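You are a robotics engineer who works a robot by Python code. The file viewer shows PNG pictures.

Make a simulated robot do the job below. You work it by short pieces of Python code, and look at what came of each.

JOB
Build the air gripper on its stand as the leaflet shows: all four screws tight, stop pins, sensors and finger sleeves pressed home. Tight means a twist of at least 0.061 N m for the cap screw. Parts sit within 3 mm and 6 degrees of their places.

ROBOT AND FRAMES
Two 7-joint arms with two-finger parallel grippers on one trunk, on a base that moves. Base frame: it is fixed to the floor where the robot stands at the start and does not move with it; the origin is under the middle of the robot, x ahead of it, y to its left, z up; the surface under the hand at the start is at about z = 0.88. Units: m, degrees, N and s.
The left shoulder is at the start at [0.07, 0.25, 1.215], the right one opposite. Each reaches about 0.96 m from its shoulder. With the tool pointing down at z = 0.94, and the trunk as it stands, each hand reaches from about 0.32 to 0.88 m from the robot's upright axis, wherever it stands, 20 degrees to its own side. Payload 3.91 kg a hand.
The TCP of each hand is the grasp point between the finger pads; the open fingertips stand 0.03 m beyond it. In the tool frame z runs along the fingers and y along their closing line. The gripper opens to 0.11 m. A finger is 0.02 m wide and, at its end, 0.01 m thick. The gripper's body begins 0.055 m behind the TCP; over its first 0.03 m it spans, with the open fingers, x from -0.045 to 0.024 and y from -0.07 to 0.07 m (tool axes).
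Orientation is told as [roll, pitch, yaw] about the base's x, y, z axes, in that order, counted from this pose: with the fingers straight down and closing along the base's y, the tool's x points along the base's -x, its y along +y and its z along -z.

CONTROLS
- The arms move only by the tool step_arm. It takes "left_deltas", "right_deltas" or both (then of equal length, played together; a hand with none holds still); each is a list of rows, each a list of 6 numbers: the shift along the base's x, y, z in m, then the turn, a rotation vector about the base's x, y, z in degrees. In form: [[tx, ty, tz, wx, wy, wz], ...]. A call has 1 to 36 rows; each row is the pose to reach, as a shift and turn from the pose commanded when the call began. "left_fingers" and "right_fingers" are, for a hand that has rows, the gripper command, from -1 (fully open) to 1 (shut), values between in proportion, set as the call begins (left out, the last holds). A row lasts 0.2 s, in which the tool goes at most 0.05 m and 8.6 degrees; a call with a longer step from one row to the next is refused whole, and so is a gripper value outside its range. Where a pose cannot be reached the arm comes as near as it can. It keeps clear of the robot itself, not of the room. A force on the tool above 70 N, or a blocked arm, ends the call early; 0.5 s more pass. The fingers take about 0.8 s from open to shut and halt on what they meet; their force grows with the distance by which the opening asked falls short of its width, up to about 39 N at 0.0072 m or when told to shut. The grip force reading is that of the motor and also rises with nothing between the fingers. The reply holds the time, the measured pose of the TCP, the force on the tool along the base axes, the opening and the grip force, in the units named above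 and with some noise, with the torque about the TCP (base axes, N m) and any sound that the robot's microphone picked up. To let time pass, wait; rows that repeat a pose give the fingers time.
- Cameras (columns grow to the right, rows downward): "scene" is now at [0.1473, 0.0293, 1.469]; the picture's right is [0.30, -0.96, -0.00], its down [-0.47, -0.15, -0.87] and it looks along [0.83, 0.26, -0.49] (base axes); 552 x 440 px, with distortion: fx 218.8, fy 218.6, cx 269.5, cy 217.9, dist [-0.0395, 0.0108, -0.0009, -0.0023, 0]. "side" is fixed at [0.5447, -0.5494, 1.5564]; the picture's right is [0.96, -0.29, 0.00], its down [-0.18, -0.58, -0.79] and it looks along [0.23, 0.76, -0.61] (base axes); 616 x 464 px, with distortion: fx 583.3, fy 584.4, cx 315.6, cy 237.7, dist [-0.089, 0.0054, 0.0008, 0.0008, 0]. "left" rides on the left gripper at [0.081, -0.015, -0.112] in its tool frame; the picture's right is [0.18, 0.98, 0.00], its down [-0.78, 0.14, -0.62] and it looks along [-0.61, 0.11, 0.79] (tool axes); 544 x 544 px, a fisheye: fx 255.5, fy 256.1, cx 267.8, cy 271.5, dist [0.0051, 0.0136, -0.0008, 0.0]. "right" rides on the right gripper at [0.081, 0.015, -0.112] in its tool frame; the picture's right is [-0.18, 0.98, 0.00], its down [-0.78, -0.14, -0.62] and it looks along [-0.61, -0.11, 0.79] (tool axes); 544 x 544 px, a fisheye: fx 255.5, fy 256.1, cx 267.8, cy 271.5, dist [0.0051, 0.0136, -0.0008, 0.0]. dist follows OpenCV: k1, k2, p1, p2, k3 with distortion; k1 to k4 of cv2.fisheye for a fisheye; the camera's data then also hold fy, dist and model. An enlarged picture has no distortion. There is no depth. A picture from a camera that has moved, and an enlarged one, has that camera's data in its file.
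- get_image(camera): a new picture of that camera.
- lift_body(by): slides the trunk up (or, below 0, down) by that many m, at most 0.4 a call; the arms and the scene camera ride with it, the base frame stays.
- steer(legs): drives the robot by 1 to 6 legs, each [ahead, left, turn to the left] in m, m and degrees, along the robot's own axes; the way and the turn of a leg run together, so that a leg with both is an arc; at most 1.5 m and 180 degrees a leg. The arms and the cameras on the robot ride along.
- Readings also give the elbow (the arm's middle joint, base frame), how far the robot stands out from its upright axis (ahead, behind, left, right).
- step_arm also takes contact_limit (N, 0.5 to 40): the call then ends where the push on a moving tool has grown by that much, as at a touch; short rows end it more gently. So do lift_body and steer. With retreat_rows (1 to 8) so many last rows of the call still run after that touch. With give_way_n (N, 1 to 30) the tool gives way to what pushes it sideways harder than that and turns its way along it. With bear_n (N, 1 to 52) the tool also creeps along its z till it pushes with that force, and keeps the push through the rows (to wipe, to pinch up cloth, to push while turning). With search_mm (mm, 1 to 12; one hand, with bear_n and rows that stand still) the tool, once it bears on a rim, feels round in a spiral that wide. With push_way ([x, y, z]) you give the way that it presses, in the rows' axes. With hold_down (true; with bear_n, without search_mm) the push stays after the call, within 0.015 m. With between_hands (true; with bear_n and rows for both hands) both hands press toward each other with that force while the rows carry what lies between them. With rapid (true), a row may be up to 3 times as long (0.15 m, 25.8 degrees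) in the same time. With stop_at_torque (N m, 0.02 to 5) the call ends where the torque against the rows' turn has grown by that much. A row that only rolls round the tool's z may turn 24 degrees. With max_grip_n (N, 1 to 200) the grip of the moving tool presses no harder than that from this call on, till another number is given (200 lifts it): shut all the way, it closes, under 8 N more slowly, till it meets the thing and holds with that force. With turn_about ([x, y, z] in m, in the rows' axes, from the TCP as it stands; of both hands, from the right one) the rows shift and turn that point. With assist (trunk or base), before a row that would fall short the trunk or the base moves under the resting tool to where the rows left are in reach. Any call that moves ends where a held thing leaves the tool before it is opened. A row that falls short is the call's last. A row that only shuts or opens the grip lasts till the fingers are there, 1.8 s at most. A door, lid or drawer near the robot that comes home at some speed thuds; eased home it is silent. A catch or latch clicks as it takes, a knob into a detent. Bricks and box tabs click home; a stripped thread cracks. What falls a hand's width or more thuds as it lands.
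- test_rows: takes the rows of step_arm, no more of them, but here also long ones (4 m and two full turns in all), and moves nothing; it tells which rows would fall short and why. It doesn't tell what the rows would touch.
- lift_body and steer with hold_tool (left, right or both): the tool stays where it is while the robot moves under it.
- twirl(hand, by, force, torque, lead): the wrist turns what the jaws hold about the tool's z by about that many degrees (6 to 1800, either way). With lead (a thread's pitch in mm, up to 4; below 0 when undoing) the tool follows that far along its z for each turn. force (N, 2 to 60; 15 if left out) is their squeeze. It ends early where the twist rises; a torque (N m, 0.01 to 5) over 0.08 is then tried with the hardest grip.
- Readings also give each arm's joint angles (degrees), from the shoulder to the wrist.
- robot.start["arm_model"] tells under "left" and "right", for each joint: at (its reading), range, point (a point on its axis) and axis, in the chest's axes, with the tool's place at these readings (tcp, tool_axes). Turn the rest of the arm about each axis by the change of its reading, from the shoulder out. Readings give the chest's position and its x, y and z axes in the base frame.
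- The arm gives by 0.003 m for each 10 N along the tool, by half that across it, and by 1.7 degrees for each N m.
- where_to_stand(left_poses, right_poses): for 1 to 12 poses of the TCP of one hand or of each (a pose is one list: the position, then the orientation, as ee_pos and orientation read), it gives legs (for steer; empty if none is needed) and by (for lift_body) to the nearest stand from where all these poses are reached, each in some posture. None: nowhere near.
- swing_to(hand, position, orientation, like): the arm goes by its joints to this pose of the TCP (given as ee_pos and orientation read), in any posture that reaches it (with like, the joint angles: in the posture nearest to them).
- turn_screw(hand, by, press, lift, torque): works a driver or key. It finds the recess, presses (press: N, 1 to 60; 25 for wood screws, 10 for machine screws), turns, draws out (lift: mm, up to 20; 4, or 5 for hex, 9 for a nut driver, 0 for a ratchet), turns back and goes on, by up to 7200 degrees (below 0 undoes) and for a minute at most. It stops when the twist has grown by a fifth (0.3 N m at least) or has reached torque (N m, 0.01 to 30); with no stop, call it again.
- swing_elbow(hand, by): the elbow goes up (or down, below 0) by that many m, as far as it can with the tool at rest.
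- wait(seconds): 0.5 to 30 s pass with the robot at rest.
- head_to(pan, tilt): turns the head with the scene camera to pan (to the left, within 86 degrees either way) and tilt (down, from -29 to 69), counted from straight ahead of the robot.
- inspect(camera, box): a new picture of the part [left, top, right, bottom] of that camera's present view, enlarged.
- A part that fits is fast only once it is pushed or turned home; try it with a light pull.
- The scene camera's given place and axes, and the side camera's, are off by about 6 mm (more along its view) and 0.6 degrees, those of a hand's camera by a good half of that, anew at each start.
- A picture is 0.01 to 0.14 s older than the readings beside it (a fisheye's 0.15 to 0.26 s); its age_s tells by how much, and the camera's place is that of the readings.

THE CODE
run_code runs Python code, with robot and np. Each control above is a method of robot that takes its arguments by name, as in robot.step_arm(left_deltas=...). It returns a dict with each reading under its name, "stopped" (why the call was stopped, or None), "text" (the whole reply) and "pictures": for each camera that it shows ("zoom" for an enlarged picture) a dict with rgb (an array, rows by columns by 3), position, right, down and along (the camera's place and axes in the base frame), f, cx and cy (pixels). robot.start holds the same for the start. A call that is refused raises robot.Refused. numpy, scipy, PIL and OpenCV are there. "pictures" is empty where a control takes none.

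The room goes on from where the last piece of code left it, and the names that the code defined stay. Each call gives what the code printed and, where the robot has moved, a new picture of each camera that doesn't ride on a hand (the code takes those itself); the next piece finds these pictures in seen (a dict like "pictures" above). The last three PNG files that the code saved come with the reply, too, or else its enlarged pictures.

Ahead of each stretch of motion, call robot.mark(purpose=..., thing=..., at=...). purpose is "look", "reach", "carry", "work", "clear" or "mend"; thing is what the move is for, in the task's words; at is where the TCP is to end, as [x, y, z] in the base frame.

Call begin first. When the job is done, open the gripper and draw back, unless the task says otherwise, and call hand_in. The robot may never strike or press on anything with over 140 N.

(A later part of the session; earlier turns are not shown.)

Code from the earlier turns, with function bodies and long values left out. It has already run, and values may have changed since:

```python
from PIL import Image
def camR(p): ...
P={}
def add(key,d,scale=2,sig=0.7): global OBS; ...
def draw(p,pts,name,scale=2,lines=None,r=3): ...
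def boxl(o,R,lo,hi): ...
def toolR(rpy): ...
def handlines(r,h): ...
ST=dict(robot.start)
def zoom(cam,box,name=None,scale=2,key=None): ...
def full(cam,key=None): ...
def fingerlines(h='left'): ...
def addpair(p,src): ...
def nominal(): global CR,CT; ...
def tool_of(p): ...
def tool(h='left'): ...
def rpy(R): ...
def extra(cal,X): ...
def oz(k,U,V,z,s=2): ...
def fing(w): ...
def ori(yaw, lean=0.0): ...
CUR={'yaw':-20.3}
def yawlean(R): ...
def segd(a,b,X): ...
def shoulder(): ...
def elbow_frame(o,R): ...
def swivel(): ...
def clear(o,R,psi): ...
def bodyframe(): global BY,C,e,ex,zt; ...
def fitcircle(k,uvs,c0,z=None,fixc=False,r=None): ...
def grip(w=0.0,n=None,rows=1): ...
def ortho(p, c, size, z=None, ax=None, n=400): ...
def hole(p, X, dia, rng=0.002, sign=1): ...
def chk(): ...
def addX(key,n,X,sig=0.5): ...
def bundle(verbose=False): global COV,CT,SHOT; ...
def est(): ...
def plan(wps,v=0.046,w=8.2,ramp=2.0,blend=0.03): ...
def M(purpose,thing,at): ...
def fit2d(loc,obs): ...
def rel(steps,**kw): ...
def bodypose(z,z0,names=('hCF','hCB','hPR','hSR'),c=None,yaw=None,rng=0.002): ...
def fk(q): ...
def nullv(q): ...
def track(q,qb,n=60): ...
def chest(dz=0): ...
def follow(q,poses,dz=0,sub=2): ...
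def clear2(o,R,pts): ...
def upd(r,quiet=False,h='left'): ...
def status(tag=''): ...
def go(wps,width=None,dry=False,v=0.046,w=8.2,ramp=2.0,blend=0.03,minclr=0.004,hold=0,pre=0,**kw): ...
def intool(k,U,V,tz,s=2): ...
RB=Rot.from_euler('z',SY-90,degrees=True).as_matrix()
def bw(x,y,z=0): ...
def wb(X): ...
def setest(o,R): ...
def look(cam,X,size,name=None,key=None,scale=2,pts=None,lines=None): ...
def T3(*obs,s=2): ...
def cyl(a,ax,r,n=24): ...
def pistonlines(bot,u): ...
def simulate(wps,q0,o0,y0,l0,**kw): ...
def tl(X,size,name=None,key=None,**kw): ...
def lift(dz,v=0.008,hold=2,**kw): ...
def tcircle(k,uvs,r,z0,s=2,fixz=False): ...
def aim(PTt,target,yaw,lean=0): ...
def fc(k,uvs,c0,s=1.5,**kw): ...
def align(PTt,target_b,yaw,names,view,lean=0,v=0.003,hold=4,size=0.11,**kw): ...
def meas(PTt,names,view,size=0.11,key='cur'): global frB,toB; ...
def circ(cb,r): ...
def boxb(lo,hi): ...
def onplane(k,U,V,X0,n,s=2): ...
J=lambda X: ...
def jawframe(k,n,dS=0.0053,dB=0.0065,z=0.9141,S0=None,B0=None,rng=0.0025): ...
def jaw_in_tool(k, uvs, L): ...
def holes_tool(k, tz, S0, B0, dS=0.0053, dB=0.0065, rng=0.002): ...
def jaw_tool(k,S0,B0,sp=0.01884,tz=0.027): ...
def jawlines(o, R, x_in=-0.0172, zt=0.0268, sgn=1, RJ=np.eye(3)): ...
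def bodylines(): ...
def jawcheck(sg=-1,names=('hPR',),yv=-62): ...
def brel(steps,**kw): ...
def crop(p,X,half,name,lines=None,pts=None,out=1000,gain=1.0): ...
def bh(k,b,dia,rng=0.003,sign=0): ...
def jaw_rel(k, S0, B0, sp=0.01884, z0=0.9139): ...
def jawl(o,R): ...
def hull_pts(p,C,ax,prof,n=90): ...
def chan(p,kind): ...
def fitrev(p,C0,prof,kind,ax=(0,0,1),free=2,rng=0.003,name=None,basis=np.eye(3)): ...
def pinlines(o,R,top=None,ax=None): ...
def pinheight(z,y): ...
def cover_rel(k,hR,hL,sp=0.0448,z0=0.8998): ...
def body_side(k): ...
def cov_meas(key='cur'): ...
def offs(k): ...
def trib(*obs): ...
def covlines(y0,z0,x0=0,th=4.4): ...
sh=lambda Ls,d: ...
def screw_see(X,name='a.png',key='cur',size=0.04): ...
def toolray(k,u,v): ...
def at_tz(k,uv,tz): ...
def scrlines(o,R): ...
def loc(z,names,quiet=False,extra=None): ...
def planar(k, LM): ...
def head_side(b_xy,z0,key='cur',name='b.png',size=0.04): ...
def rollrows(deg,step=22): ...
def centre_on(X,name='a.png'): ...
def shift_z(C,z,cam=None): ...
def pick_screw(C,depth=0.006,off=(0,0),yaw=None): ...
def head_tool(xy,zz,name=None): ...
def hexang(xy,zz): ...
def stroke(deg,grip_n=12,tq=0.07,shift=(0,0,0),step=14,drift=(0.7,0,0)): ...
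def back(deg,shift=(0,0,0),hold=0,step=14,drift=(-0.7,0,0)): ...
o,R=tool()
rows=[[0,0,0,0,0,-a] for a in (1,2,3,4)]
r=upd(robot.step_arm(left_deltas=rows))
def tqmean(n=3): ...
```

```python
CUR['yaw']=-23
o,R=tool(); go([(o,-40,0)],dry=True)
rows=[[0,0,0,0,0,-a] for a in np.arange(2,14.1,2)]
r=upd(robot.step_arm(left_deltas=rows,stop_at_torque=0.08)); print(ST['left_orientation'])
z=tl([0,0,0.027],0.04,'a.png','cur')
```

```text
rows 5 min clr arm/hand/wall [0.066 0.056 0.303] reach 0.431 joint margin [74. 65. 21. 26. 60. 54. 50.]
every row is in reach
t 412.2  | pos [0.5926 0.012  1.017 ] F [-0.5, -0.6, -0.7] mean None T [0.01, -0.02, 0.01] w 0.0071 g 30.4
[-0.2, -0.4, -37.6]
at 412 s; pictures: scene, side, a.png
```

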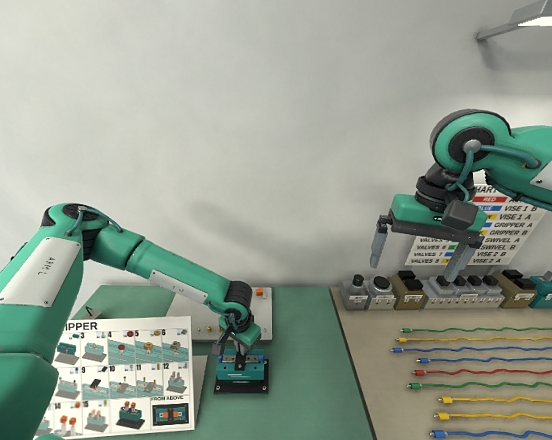

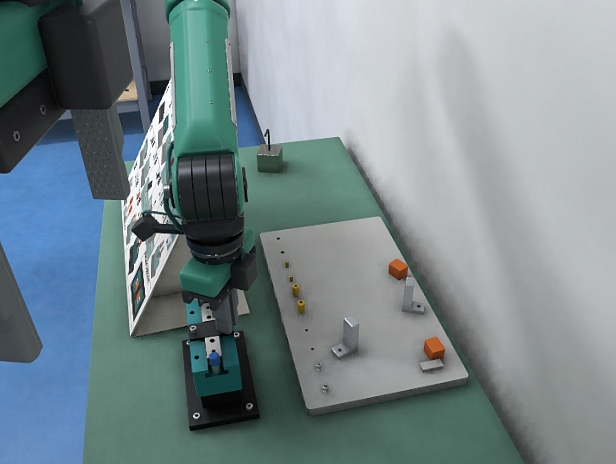

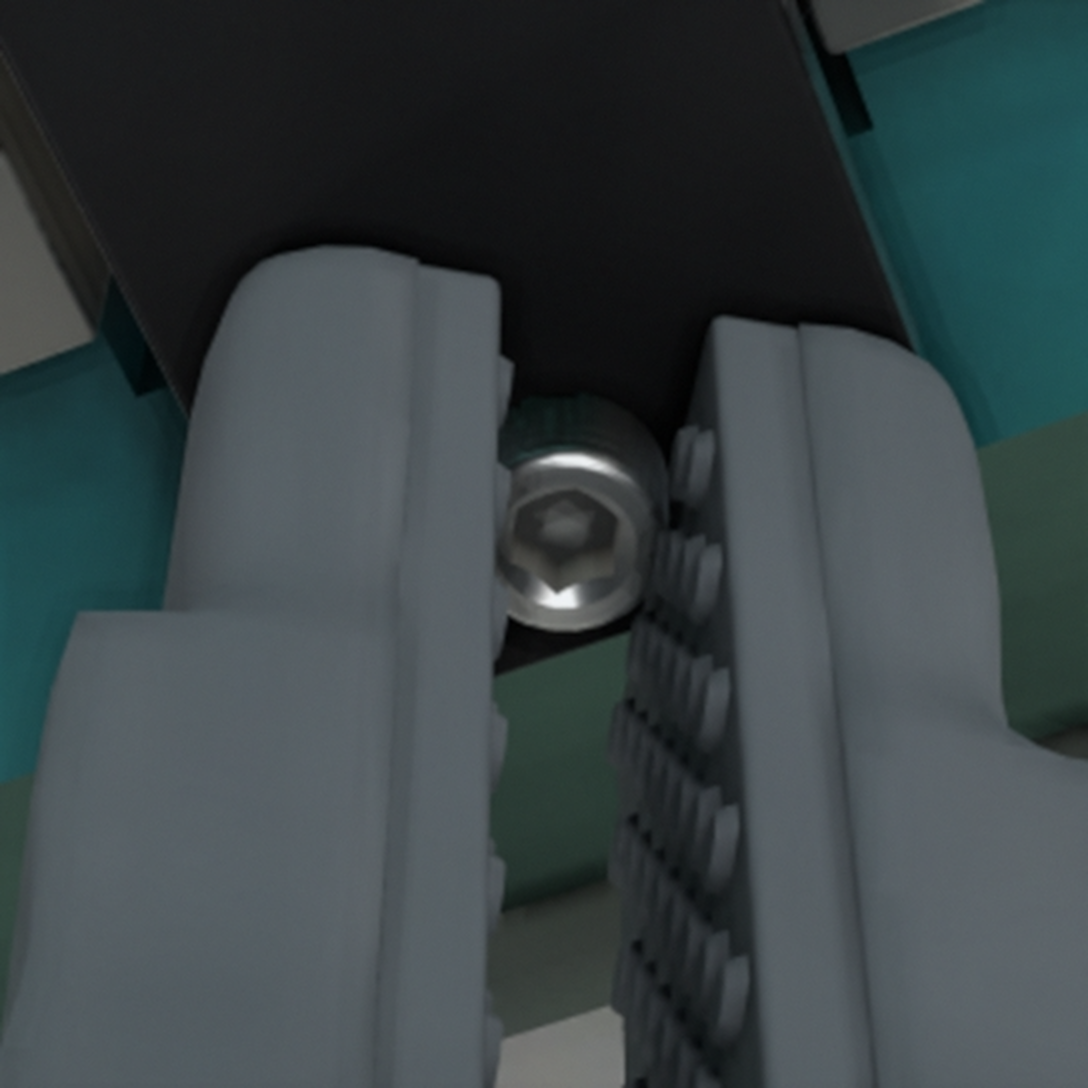

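```python
back(124,shift=(0,0,0),drift=(-0.5,0.3,0),hold=1); CUR['yaw']=86; status()
head_side((22.4,0),10.1,name='b.png'); head_side((-22.3,0),12.4,name='c.png')
head_tool((22.5,0),10.1,'a.png')
```

```text
t 414.8  | pos [0.5922 0.0124 1.0172] F [-0.2, -0.9, 0.8] mean None T [-0.01, -0.03, 0.02] w 0.0142 g 0.1
  tool [0.5923 0.0125 1.0178] tipz 0.9879 yaw 86.21 lean 0.59 side 0.33 clr [0.059 0.074 0.298] J [  88   46 -115  118 -105   68    2]
  tool [0.5923 0.0125 1.0178] tipz 0.9879 yaw 86.21 lean 0.59 side 0.33 clr [0.059 0.074 0.298] J [  88   46 -115  118 -105   68    2]
head top (side) [22.76  0.    9.94] d 5.54 s 14.2
head top (side) [-22.32   0.    12.14] d 5.52 s 17.5
   head [22.85  0.54 10.1 ] in tool [-1.51  0.13 28.37] head-axis (body) [-0.12  1.51  0.02] d 5.61 s 11.4 tips z 6.85
at 415 s; pictures: scene, side, b.png, c.png, a.png
```

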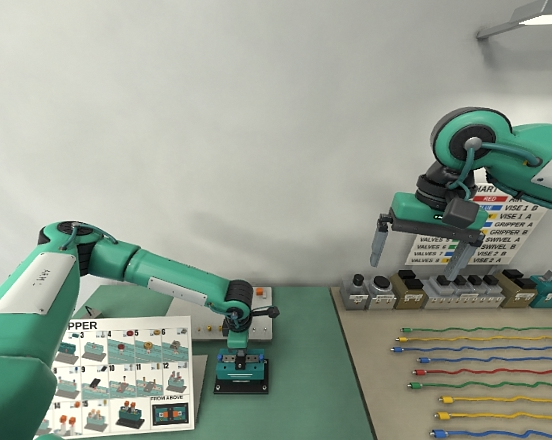

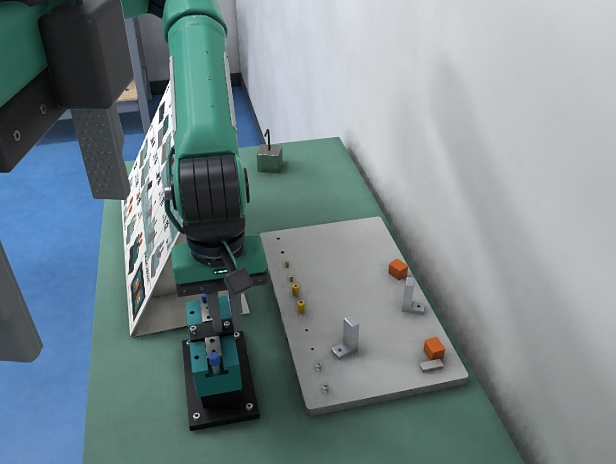

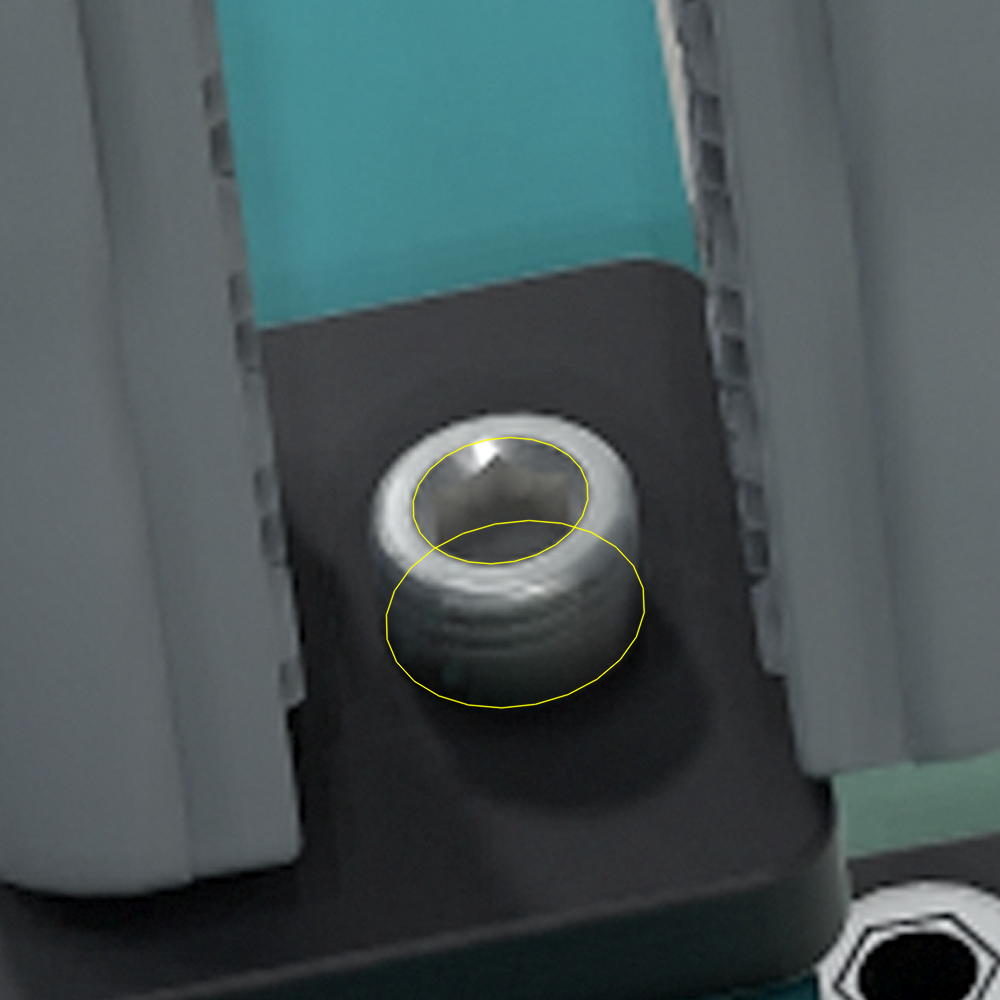

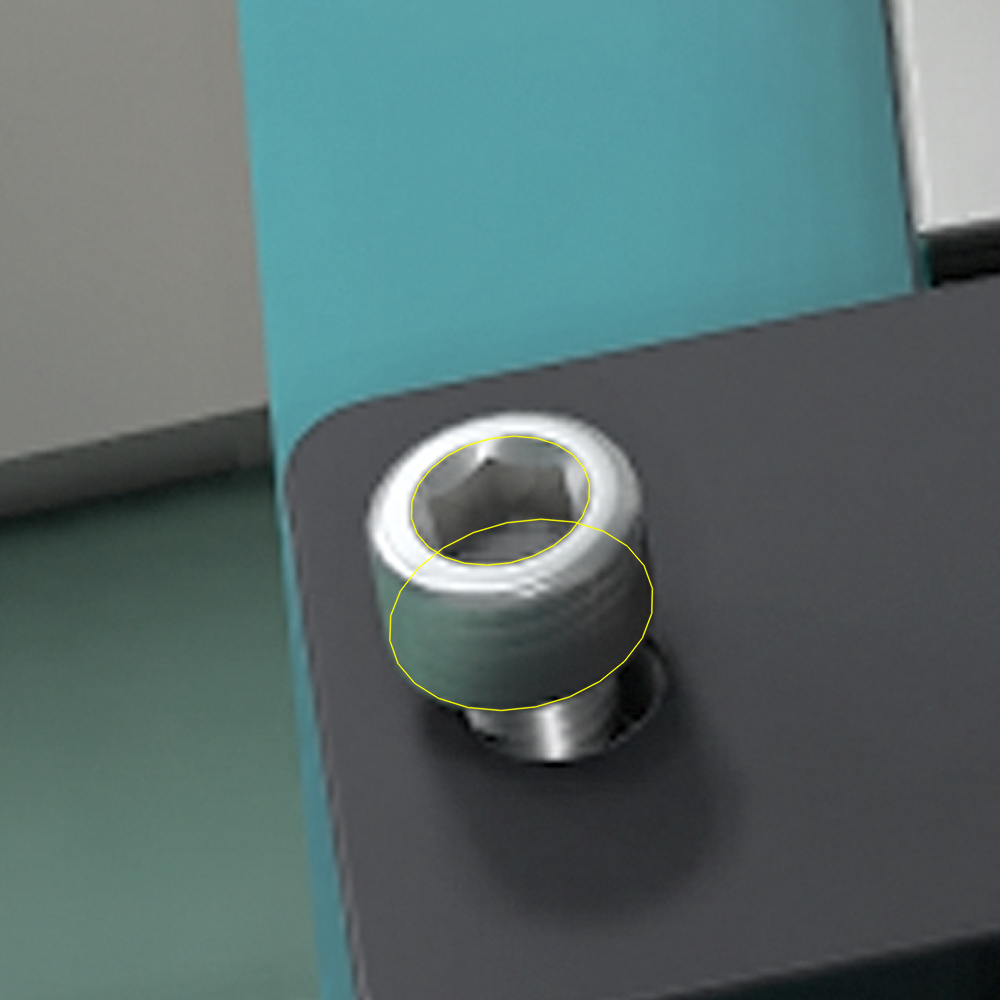

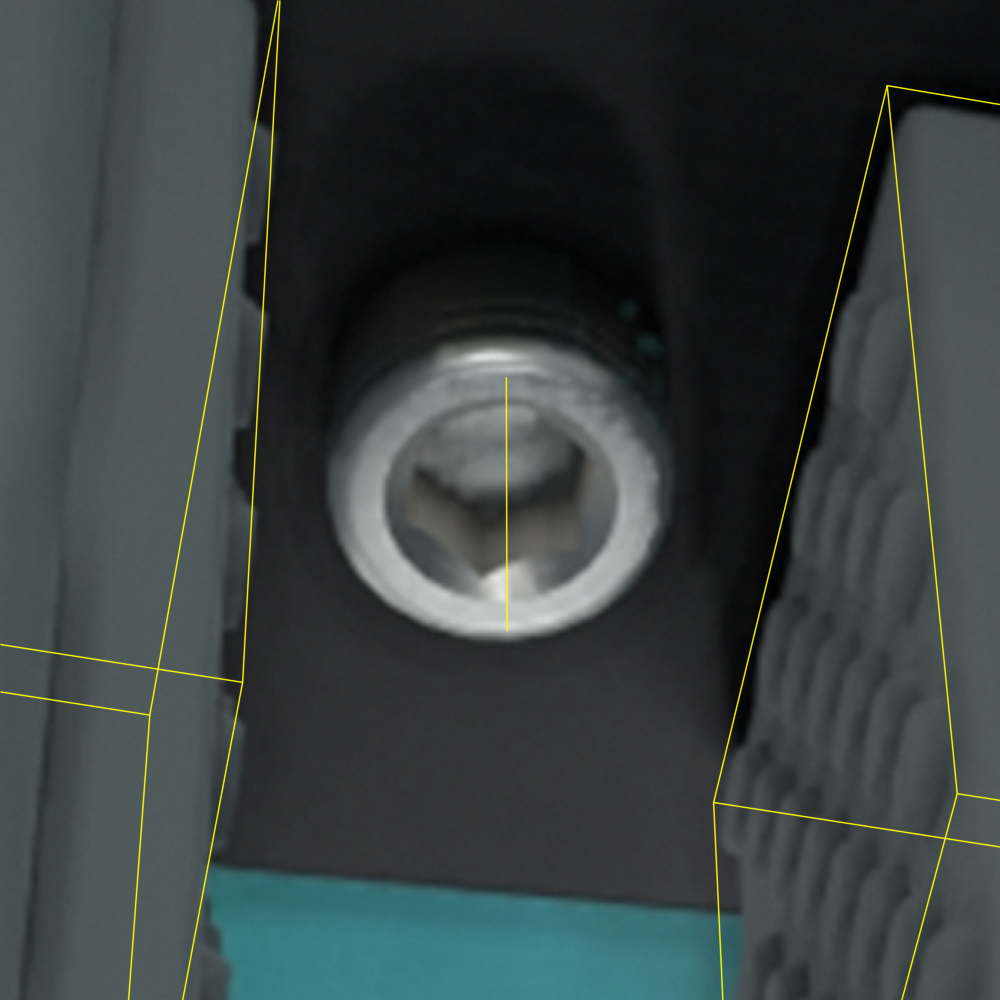

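```python
brel([[0,0.7,0]])
r=upd(robot.twirl(hand='left',by=270,force=25,torque=0.1,lead=0.8)); print(r['text']); status()
```

```text
t 415.1  | pos [0.5922 0.0123 1.0173] F [0.3, 0.6, 0.2] mean None T [0.02, -0.02, -0.02] w 0.0142 g 0.1
  tool [0.5934 0.0114 1.0168] tipz 0.9868 yaw 86.06 lean 0.47 side 0.31 clr [0.058 0.075 0.297] J [  88   46 -115  118 -105   68    2]
t 432.1  | pos [0.5907 0.012  1.0179] F [0.3, -0.3, -0.1] mean [-0.12, 0.02, 0.3] T [0.0, 0.06, -0.03] w 0.0144 g 0.0
   > fingers rolled: 270.0
   > strokes: 3
time: 432.1
left_ee_pos: [0.5907, 0.012, 1.0179]
left_orientation: [0.8, 0.0, -3.9]
left_ft_force: [0.3, -0.3, -0.1]
left_mean force: [-0.12, 0.02, 0.3]
left_torque: [0.0, 0.06, -0.03]
left_width: 0.0144
left_grip_force: 0.0
left_joint angles: [75.2, 48.3, -100.3, 118.3, -109.4, 77.0, -90.4]
left_elbow: [0.5906, 0.3672, 1.3064]
right_ee_pos: [0.4935, -0.3045, 1.4065]
right_orientation: [-0.1, 0.1, -20.2]
right_ft_force: [-0.1, 0.3, 0.1]
right_mean force: [0.09, -0.02, 0.06]
right_torque: [0.0, -0.04, -0.02]
right_width: 0.11
right_grip_force: 0.1
right_joint angles: [113.1, 37.0, -83.7, 109.3, -65.5, 102.3, -104.0]
right_elbow: [0.2725, -0.5904, 1.5138]
trunk travel left (down, up): [-0.814, 0.126]
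robot x, y, heading: [0.0832, -0.0153, -20.4]
stands out: [0.532, 0.29, 0.61, 0.545]
chest position: [0.0889, -0.0156, 1.378]
chest axes: [[0.9381, -0.3465, -0.0038], [0.3465, 0.9381, -0.0004], [0.0036, -0.001, 1.0]]
head pan, tilt: [17.2, 29.3]
fingers rolled: 270.0
strokes: 3
  tool [0.5907 0.0123 1.0163] tipz 0.9863 yaw -3.91 lean -0.07 side 0.80 clr [0.043 0.058 0.317] J [  75   48 -100  118 -109   77  -90]
at 432 s; pictures: scene, side
```

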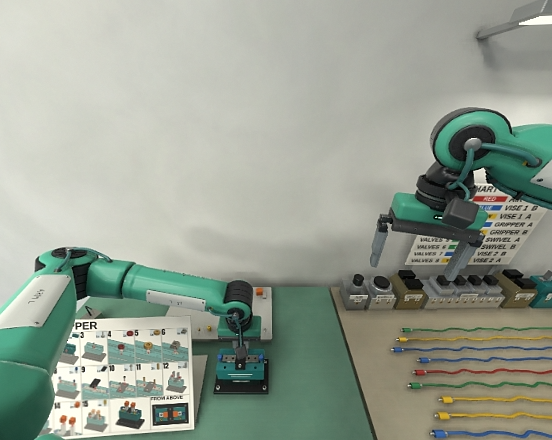

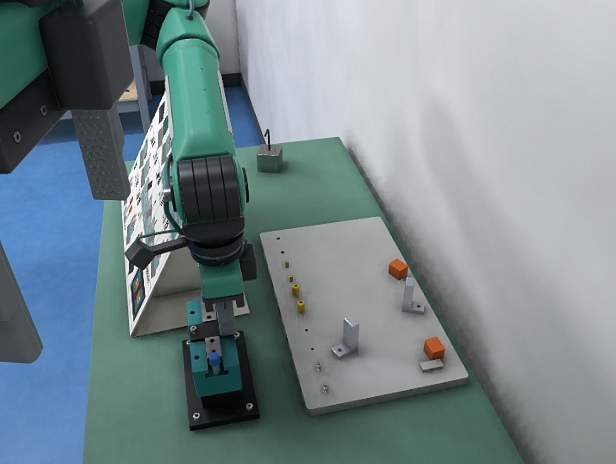

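```python
im0=hexang((22.8,0.5),10.1); P['hex0']=P['cur']
head_tool((22.0,0),9.8,'a.png'); im1=hexang((22.0,0),9.8)
Image.fromarray(np.hstack([im0,im1]).astype('uint8')).resize((1200,600),Image.LANCZOS).save('b.png')
z=look('scene',bw(22.4,0,8),0.05,'c.png','c')
```

```text
head [22.76 -1.04  9.8 ] in tool [-1.2   0.2  27.06] head-axis (body) [1.2  0.19 0.  ] d 5.32 s 8.9 tips z 5.25
at 432 s; pictures: a.png, b.png, c.png
```

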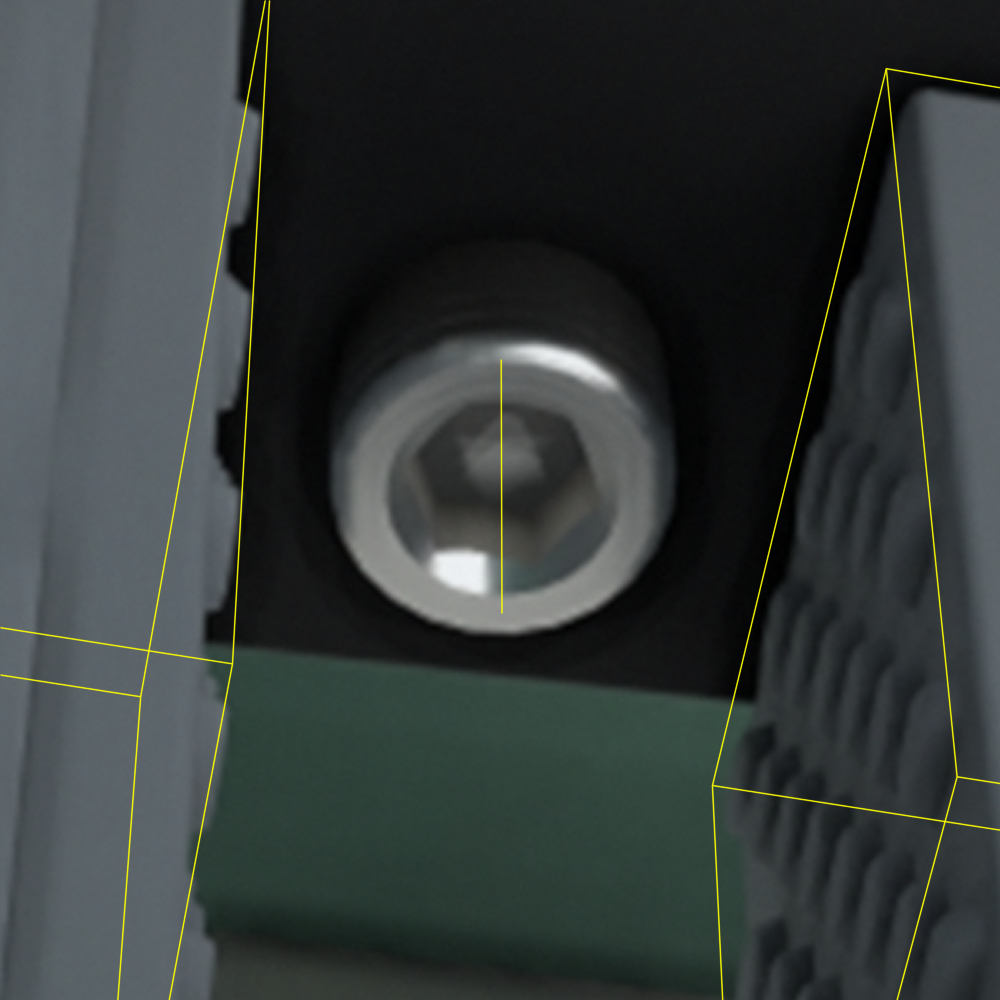

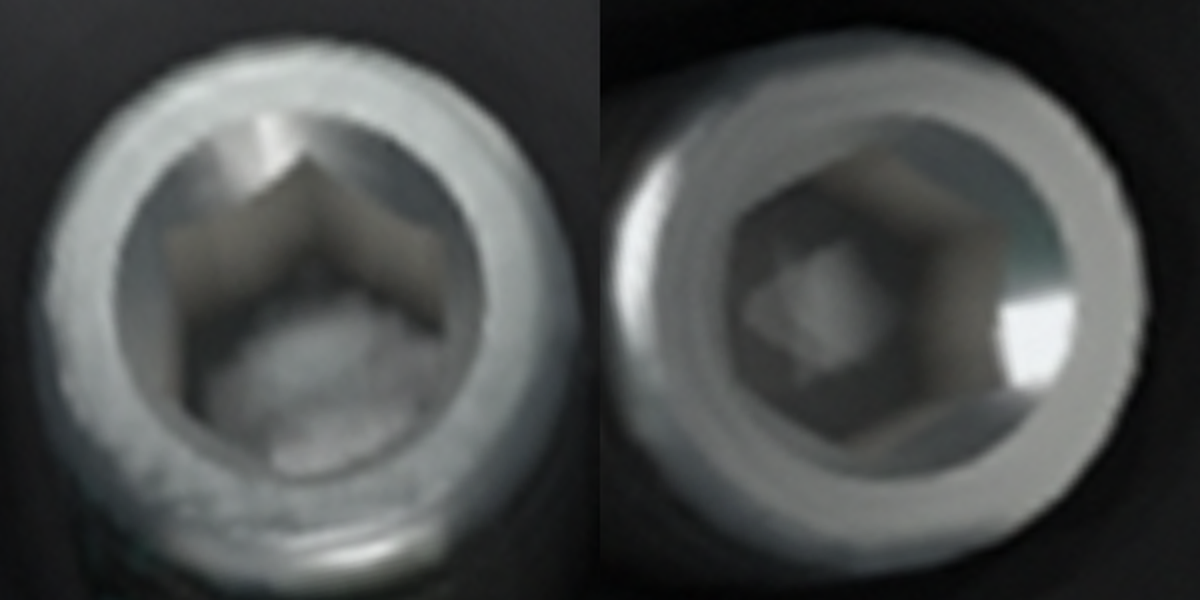

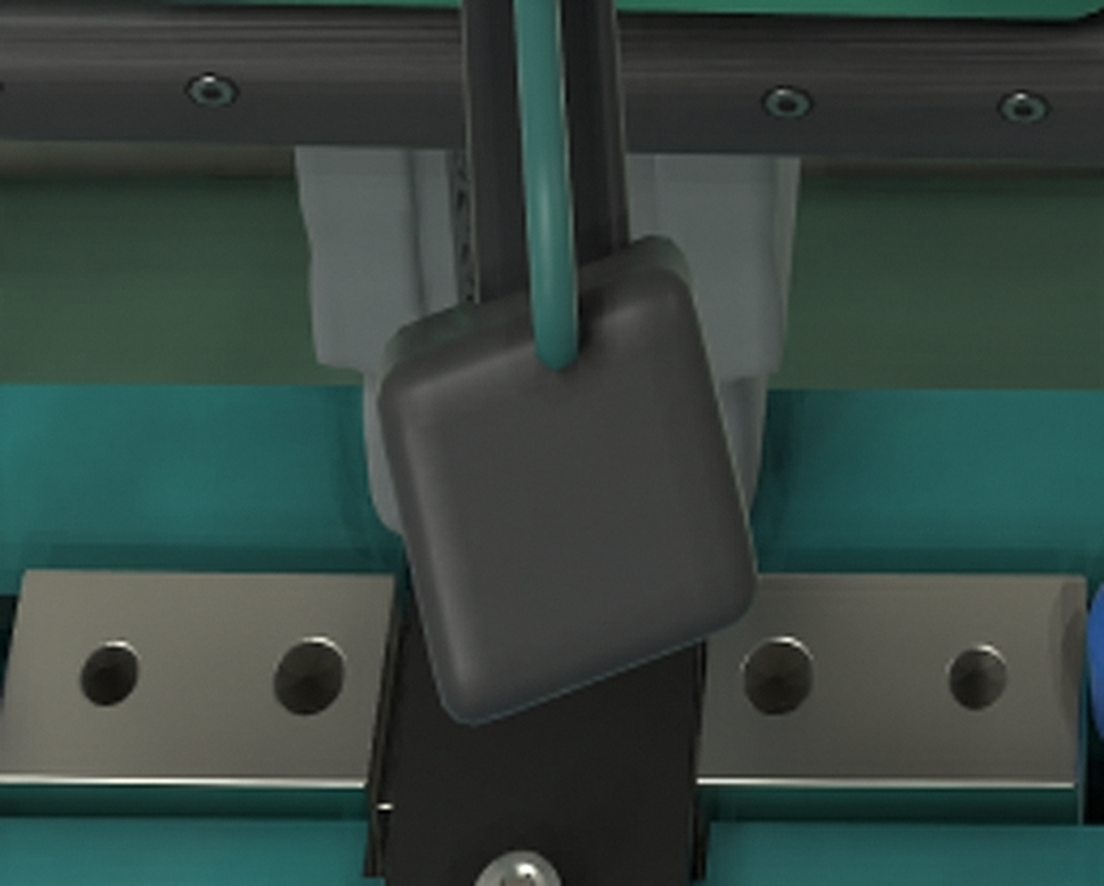

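```python
M('work','cap screw',tool()[0])
upd(robot.swing_elbow(hand='left',by=0.08)); status()
back(90,shift=(0.6,0.5,0.4),drift=(0,0,0),hold=1); CUR['yaw']=86
head_side((22.4,0),9.8,name='b.png'); head_side((-22.3,0),12.4,name='c.png')
head_tool((22.5,0),9.8,'a.png')
```

```text
t 433.2  | pos [0.592  0.0124 1.0175] F [0.9, -0.9, 1.5] mean None T [-0.02, -0.01, 0.01] w 0.0144 g 0.1
  tool [0.5904 0.0113 1.0162] tipz 0.9862 yaw -3.93 lean -0.14 side 0.83 clr [0.063 0.059 0.317] J [  92   44 -121  118 -104   64  -86]
t 435.4  | pos [0.5918 0.0121 1.0181] F [0.1, -0.1, -0.4] mean None T [0.02, 0.01, 0.03] w 0.0144 g 0.2
  tool [0.5915 0.0114 1.0163] tipz 0.9863 yaw 86.22 lean -0.06 side 1.03 clr [0.055 0.075 0.298] J [  87   46 -114  118 -104   68    1]
head top (side) [22.89  0.    9.5 ] d 5.53 s 13.5
head top (side) [-22.17   0.    12.01] d 5.51 s 16.9
   head [22.09 -1.57  9.8 ] in tool [-0.83 -0.15 27.13] head-axis (body) [ 0.16  0.83 -0.  ] d 5.51 s 10.4 tips z 5.34
at 435 s; pictures: scene, side, b.png, c.png, a.png
```

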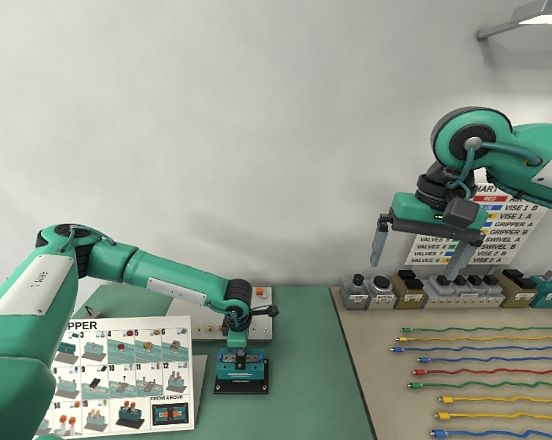

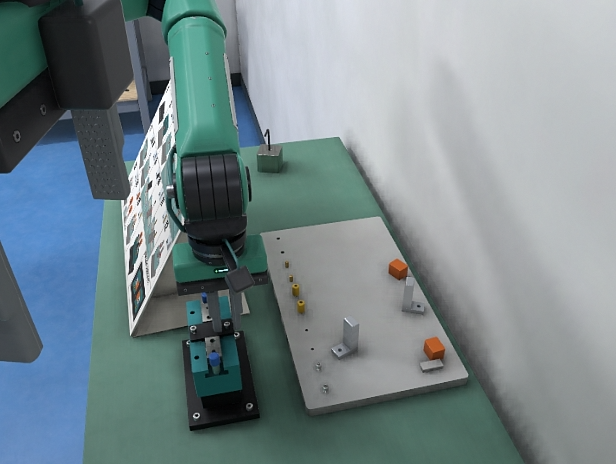

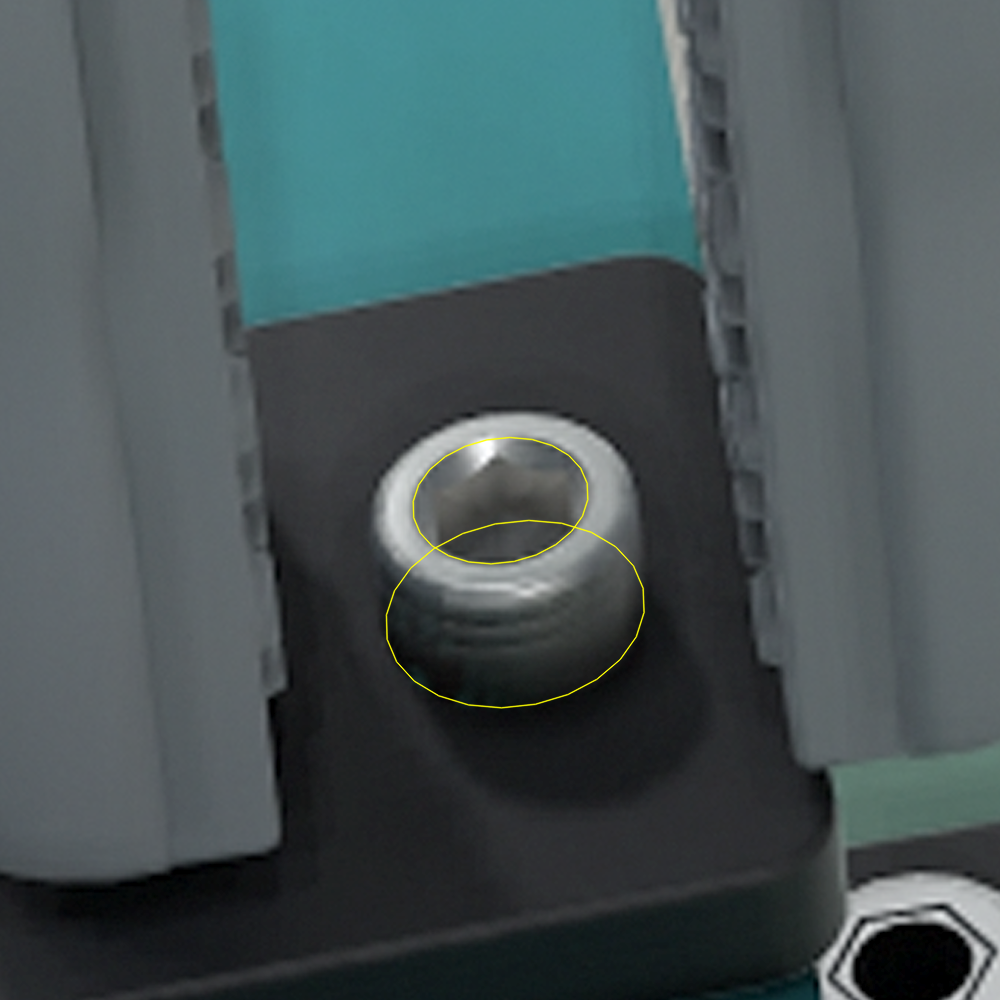

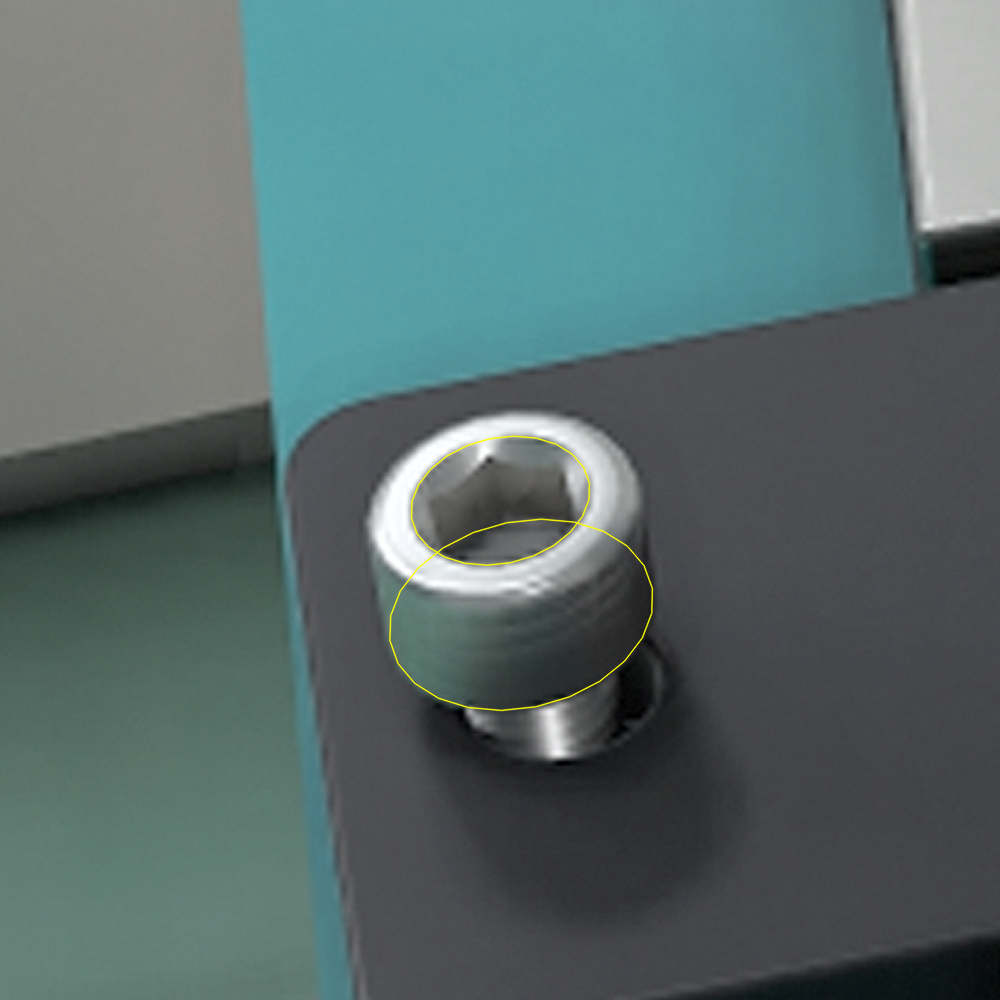

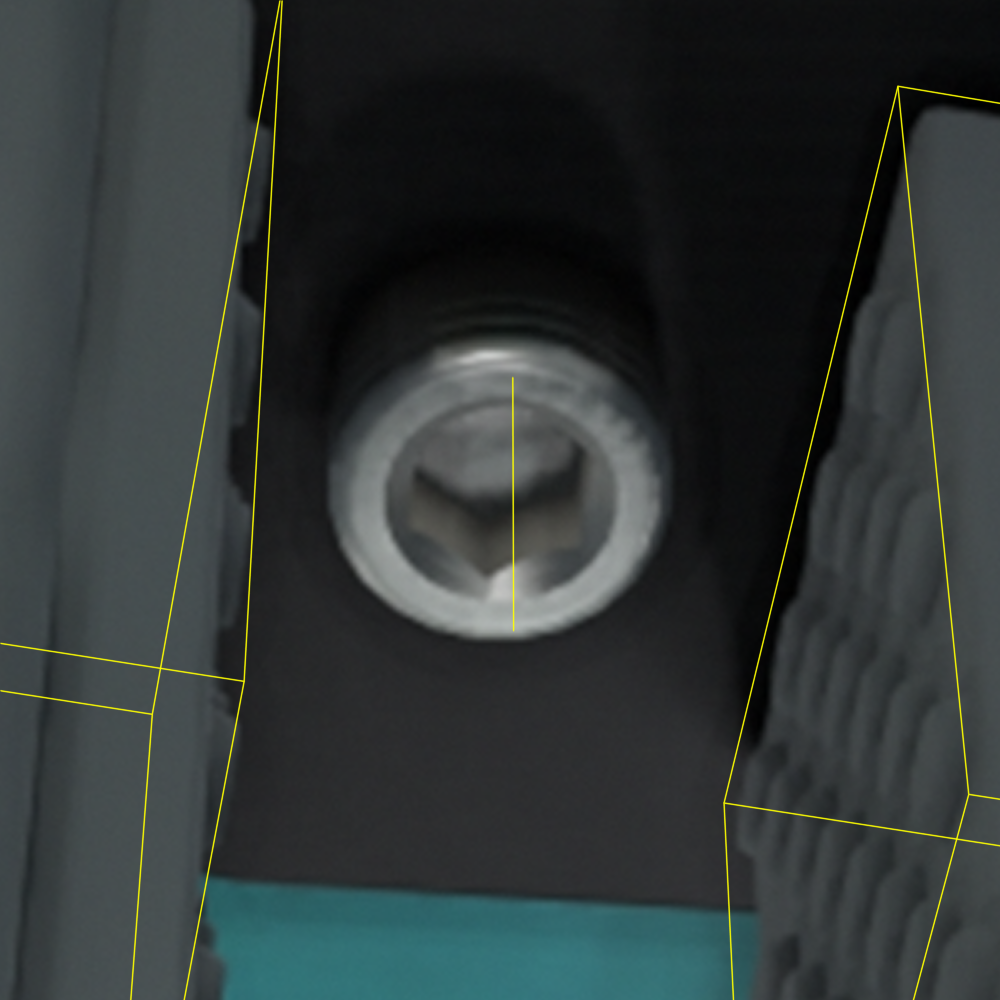

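```python
s=list(map(float,RB@np.array([0,0.5,0])*1e-3))
rows=[s+[0,0,0]]*3+[s+[0,0,-a] for a in np.arange(5,40.1,5)]
r=upd(robot.step_arm(left_deltas=rows,left_fingers=1,max_grip_n=200,stop_at_torque=0.18)); print(ST['left_orientation'])
tqmean(2); CUR['yaw']=46
head_tool((22.5,0),9.8,'a.png'); im1=hexang((22.5,0),9.8)
Image.fromarray(np.hstack([im0,im1]).astype('uint8')).resize((1200,600),Image.LANCZOS).save('b.png')
```

```text
t 439.0  | pos [0.5924 0.0132 1.0169] F [2.1, 0.3, 3.5] mean None T [0.0, -0.06, 0.09] w 0.0072 g 39.3
[0.4, -0.1, 46.4]
   twist [0.09, 0.06, 0.02] mean 0.057
   head [23.22 -1.64  9.8 ] in tool [-0.09  0.   27.63] head-axis (body) [ 0.05  0.07 -0.  ] d 5.21 s 8.0 tips z 5.83
at 440 s; pictures: scene, side, a.png, b.png
```

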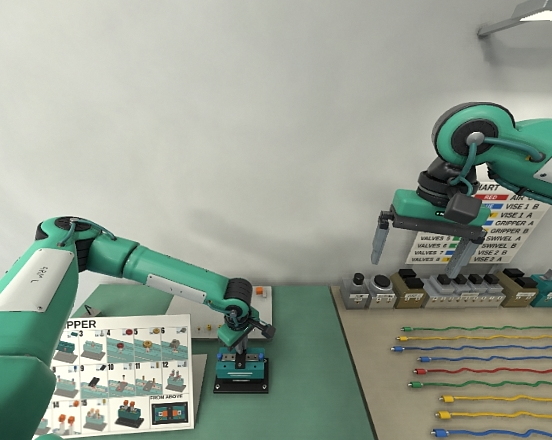

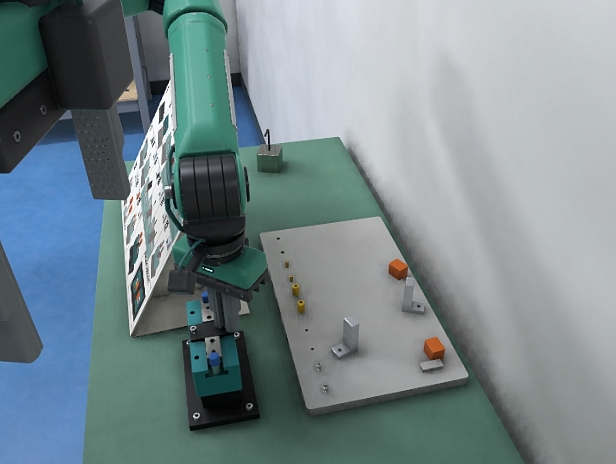

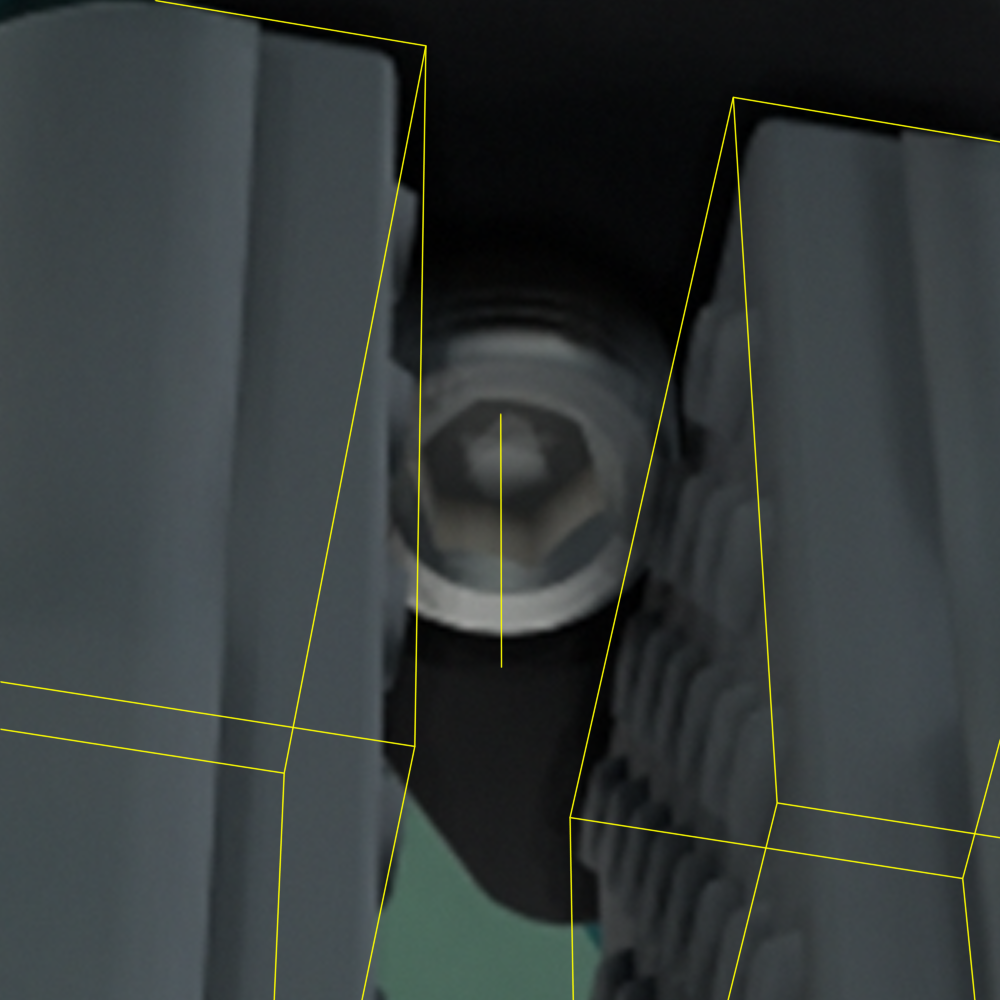

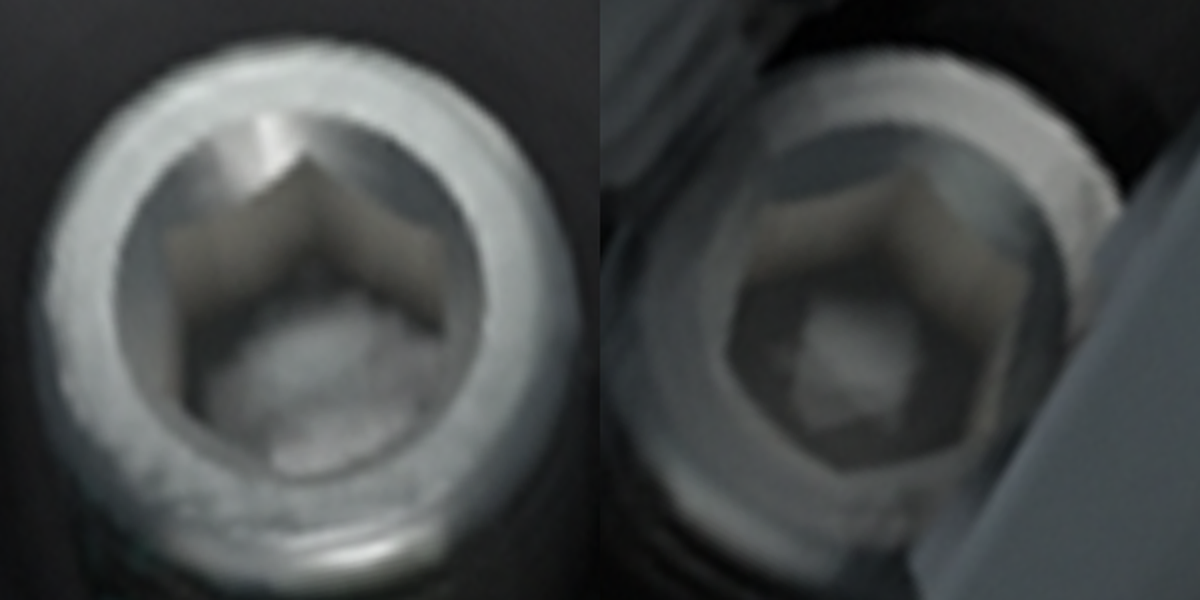

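```python
TT=[]
for i in range(4):
    dz=0.0006 if i==0 else 0
    r=upd(robot.step_arm(left_deltas=[[0,0,dz,0,0,-6],[0,0,dz,0,0,-12]])); TT.append(r['left_torque'][2])
print(TT,ST['left_orientation']); CUR['yaw']=0
head_tool((22.5,0),9.8,'a.png'); im2=hexang((22.5,0),9.8)
Image.fromarray(np.hstack([im1,im2]).astype('uint8')).resize((1200,600),Image.LANCZOS).save('b.png')
```

```text
t 440.7  | pos [0.5926 0.0131 1.0169] F [2.2, -2.1, 0.5] mean None T [-0.05, -0.05, 0.03] w 0.0072 g 39.1
t 441.4  | pos [0.5926 0.0134 1.017 ] F [3.5, -0.8, -1.9] mean None T [-0.09, -0.12, 0.05] w 0.0069 g 38.4
t 442.2  | pos [0.592  0.0131 1.017 ] F [3.7, -1.6, 0.7] mean None T [-0.04, -0.05, 0.09] w 0.0068 g 39.3
t 442.9  | pos [0.5913 0.0131 1.017 ] F [0.8, -0.7, -1.5] mean None T [0.01, 0.0, 0.09] w 0.0071 g 39.3
[0.03, 0.05, 0.09, 0.09] [0.6, 0.1, -1.5]
   head [23.57 -0.87  9.8 ] in tool [-0.78  0.09 28.17] head-axis (body) [0.78 0.11 0.  ] d 5.18 s 8.9 tips z 6.37
at 443 s; pictures: scene, side, a.png, b.png
```

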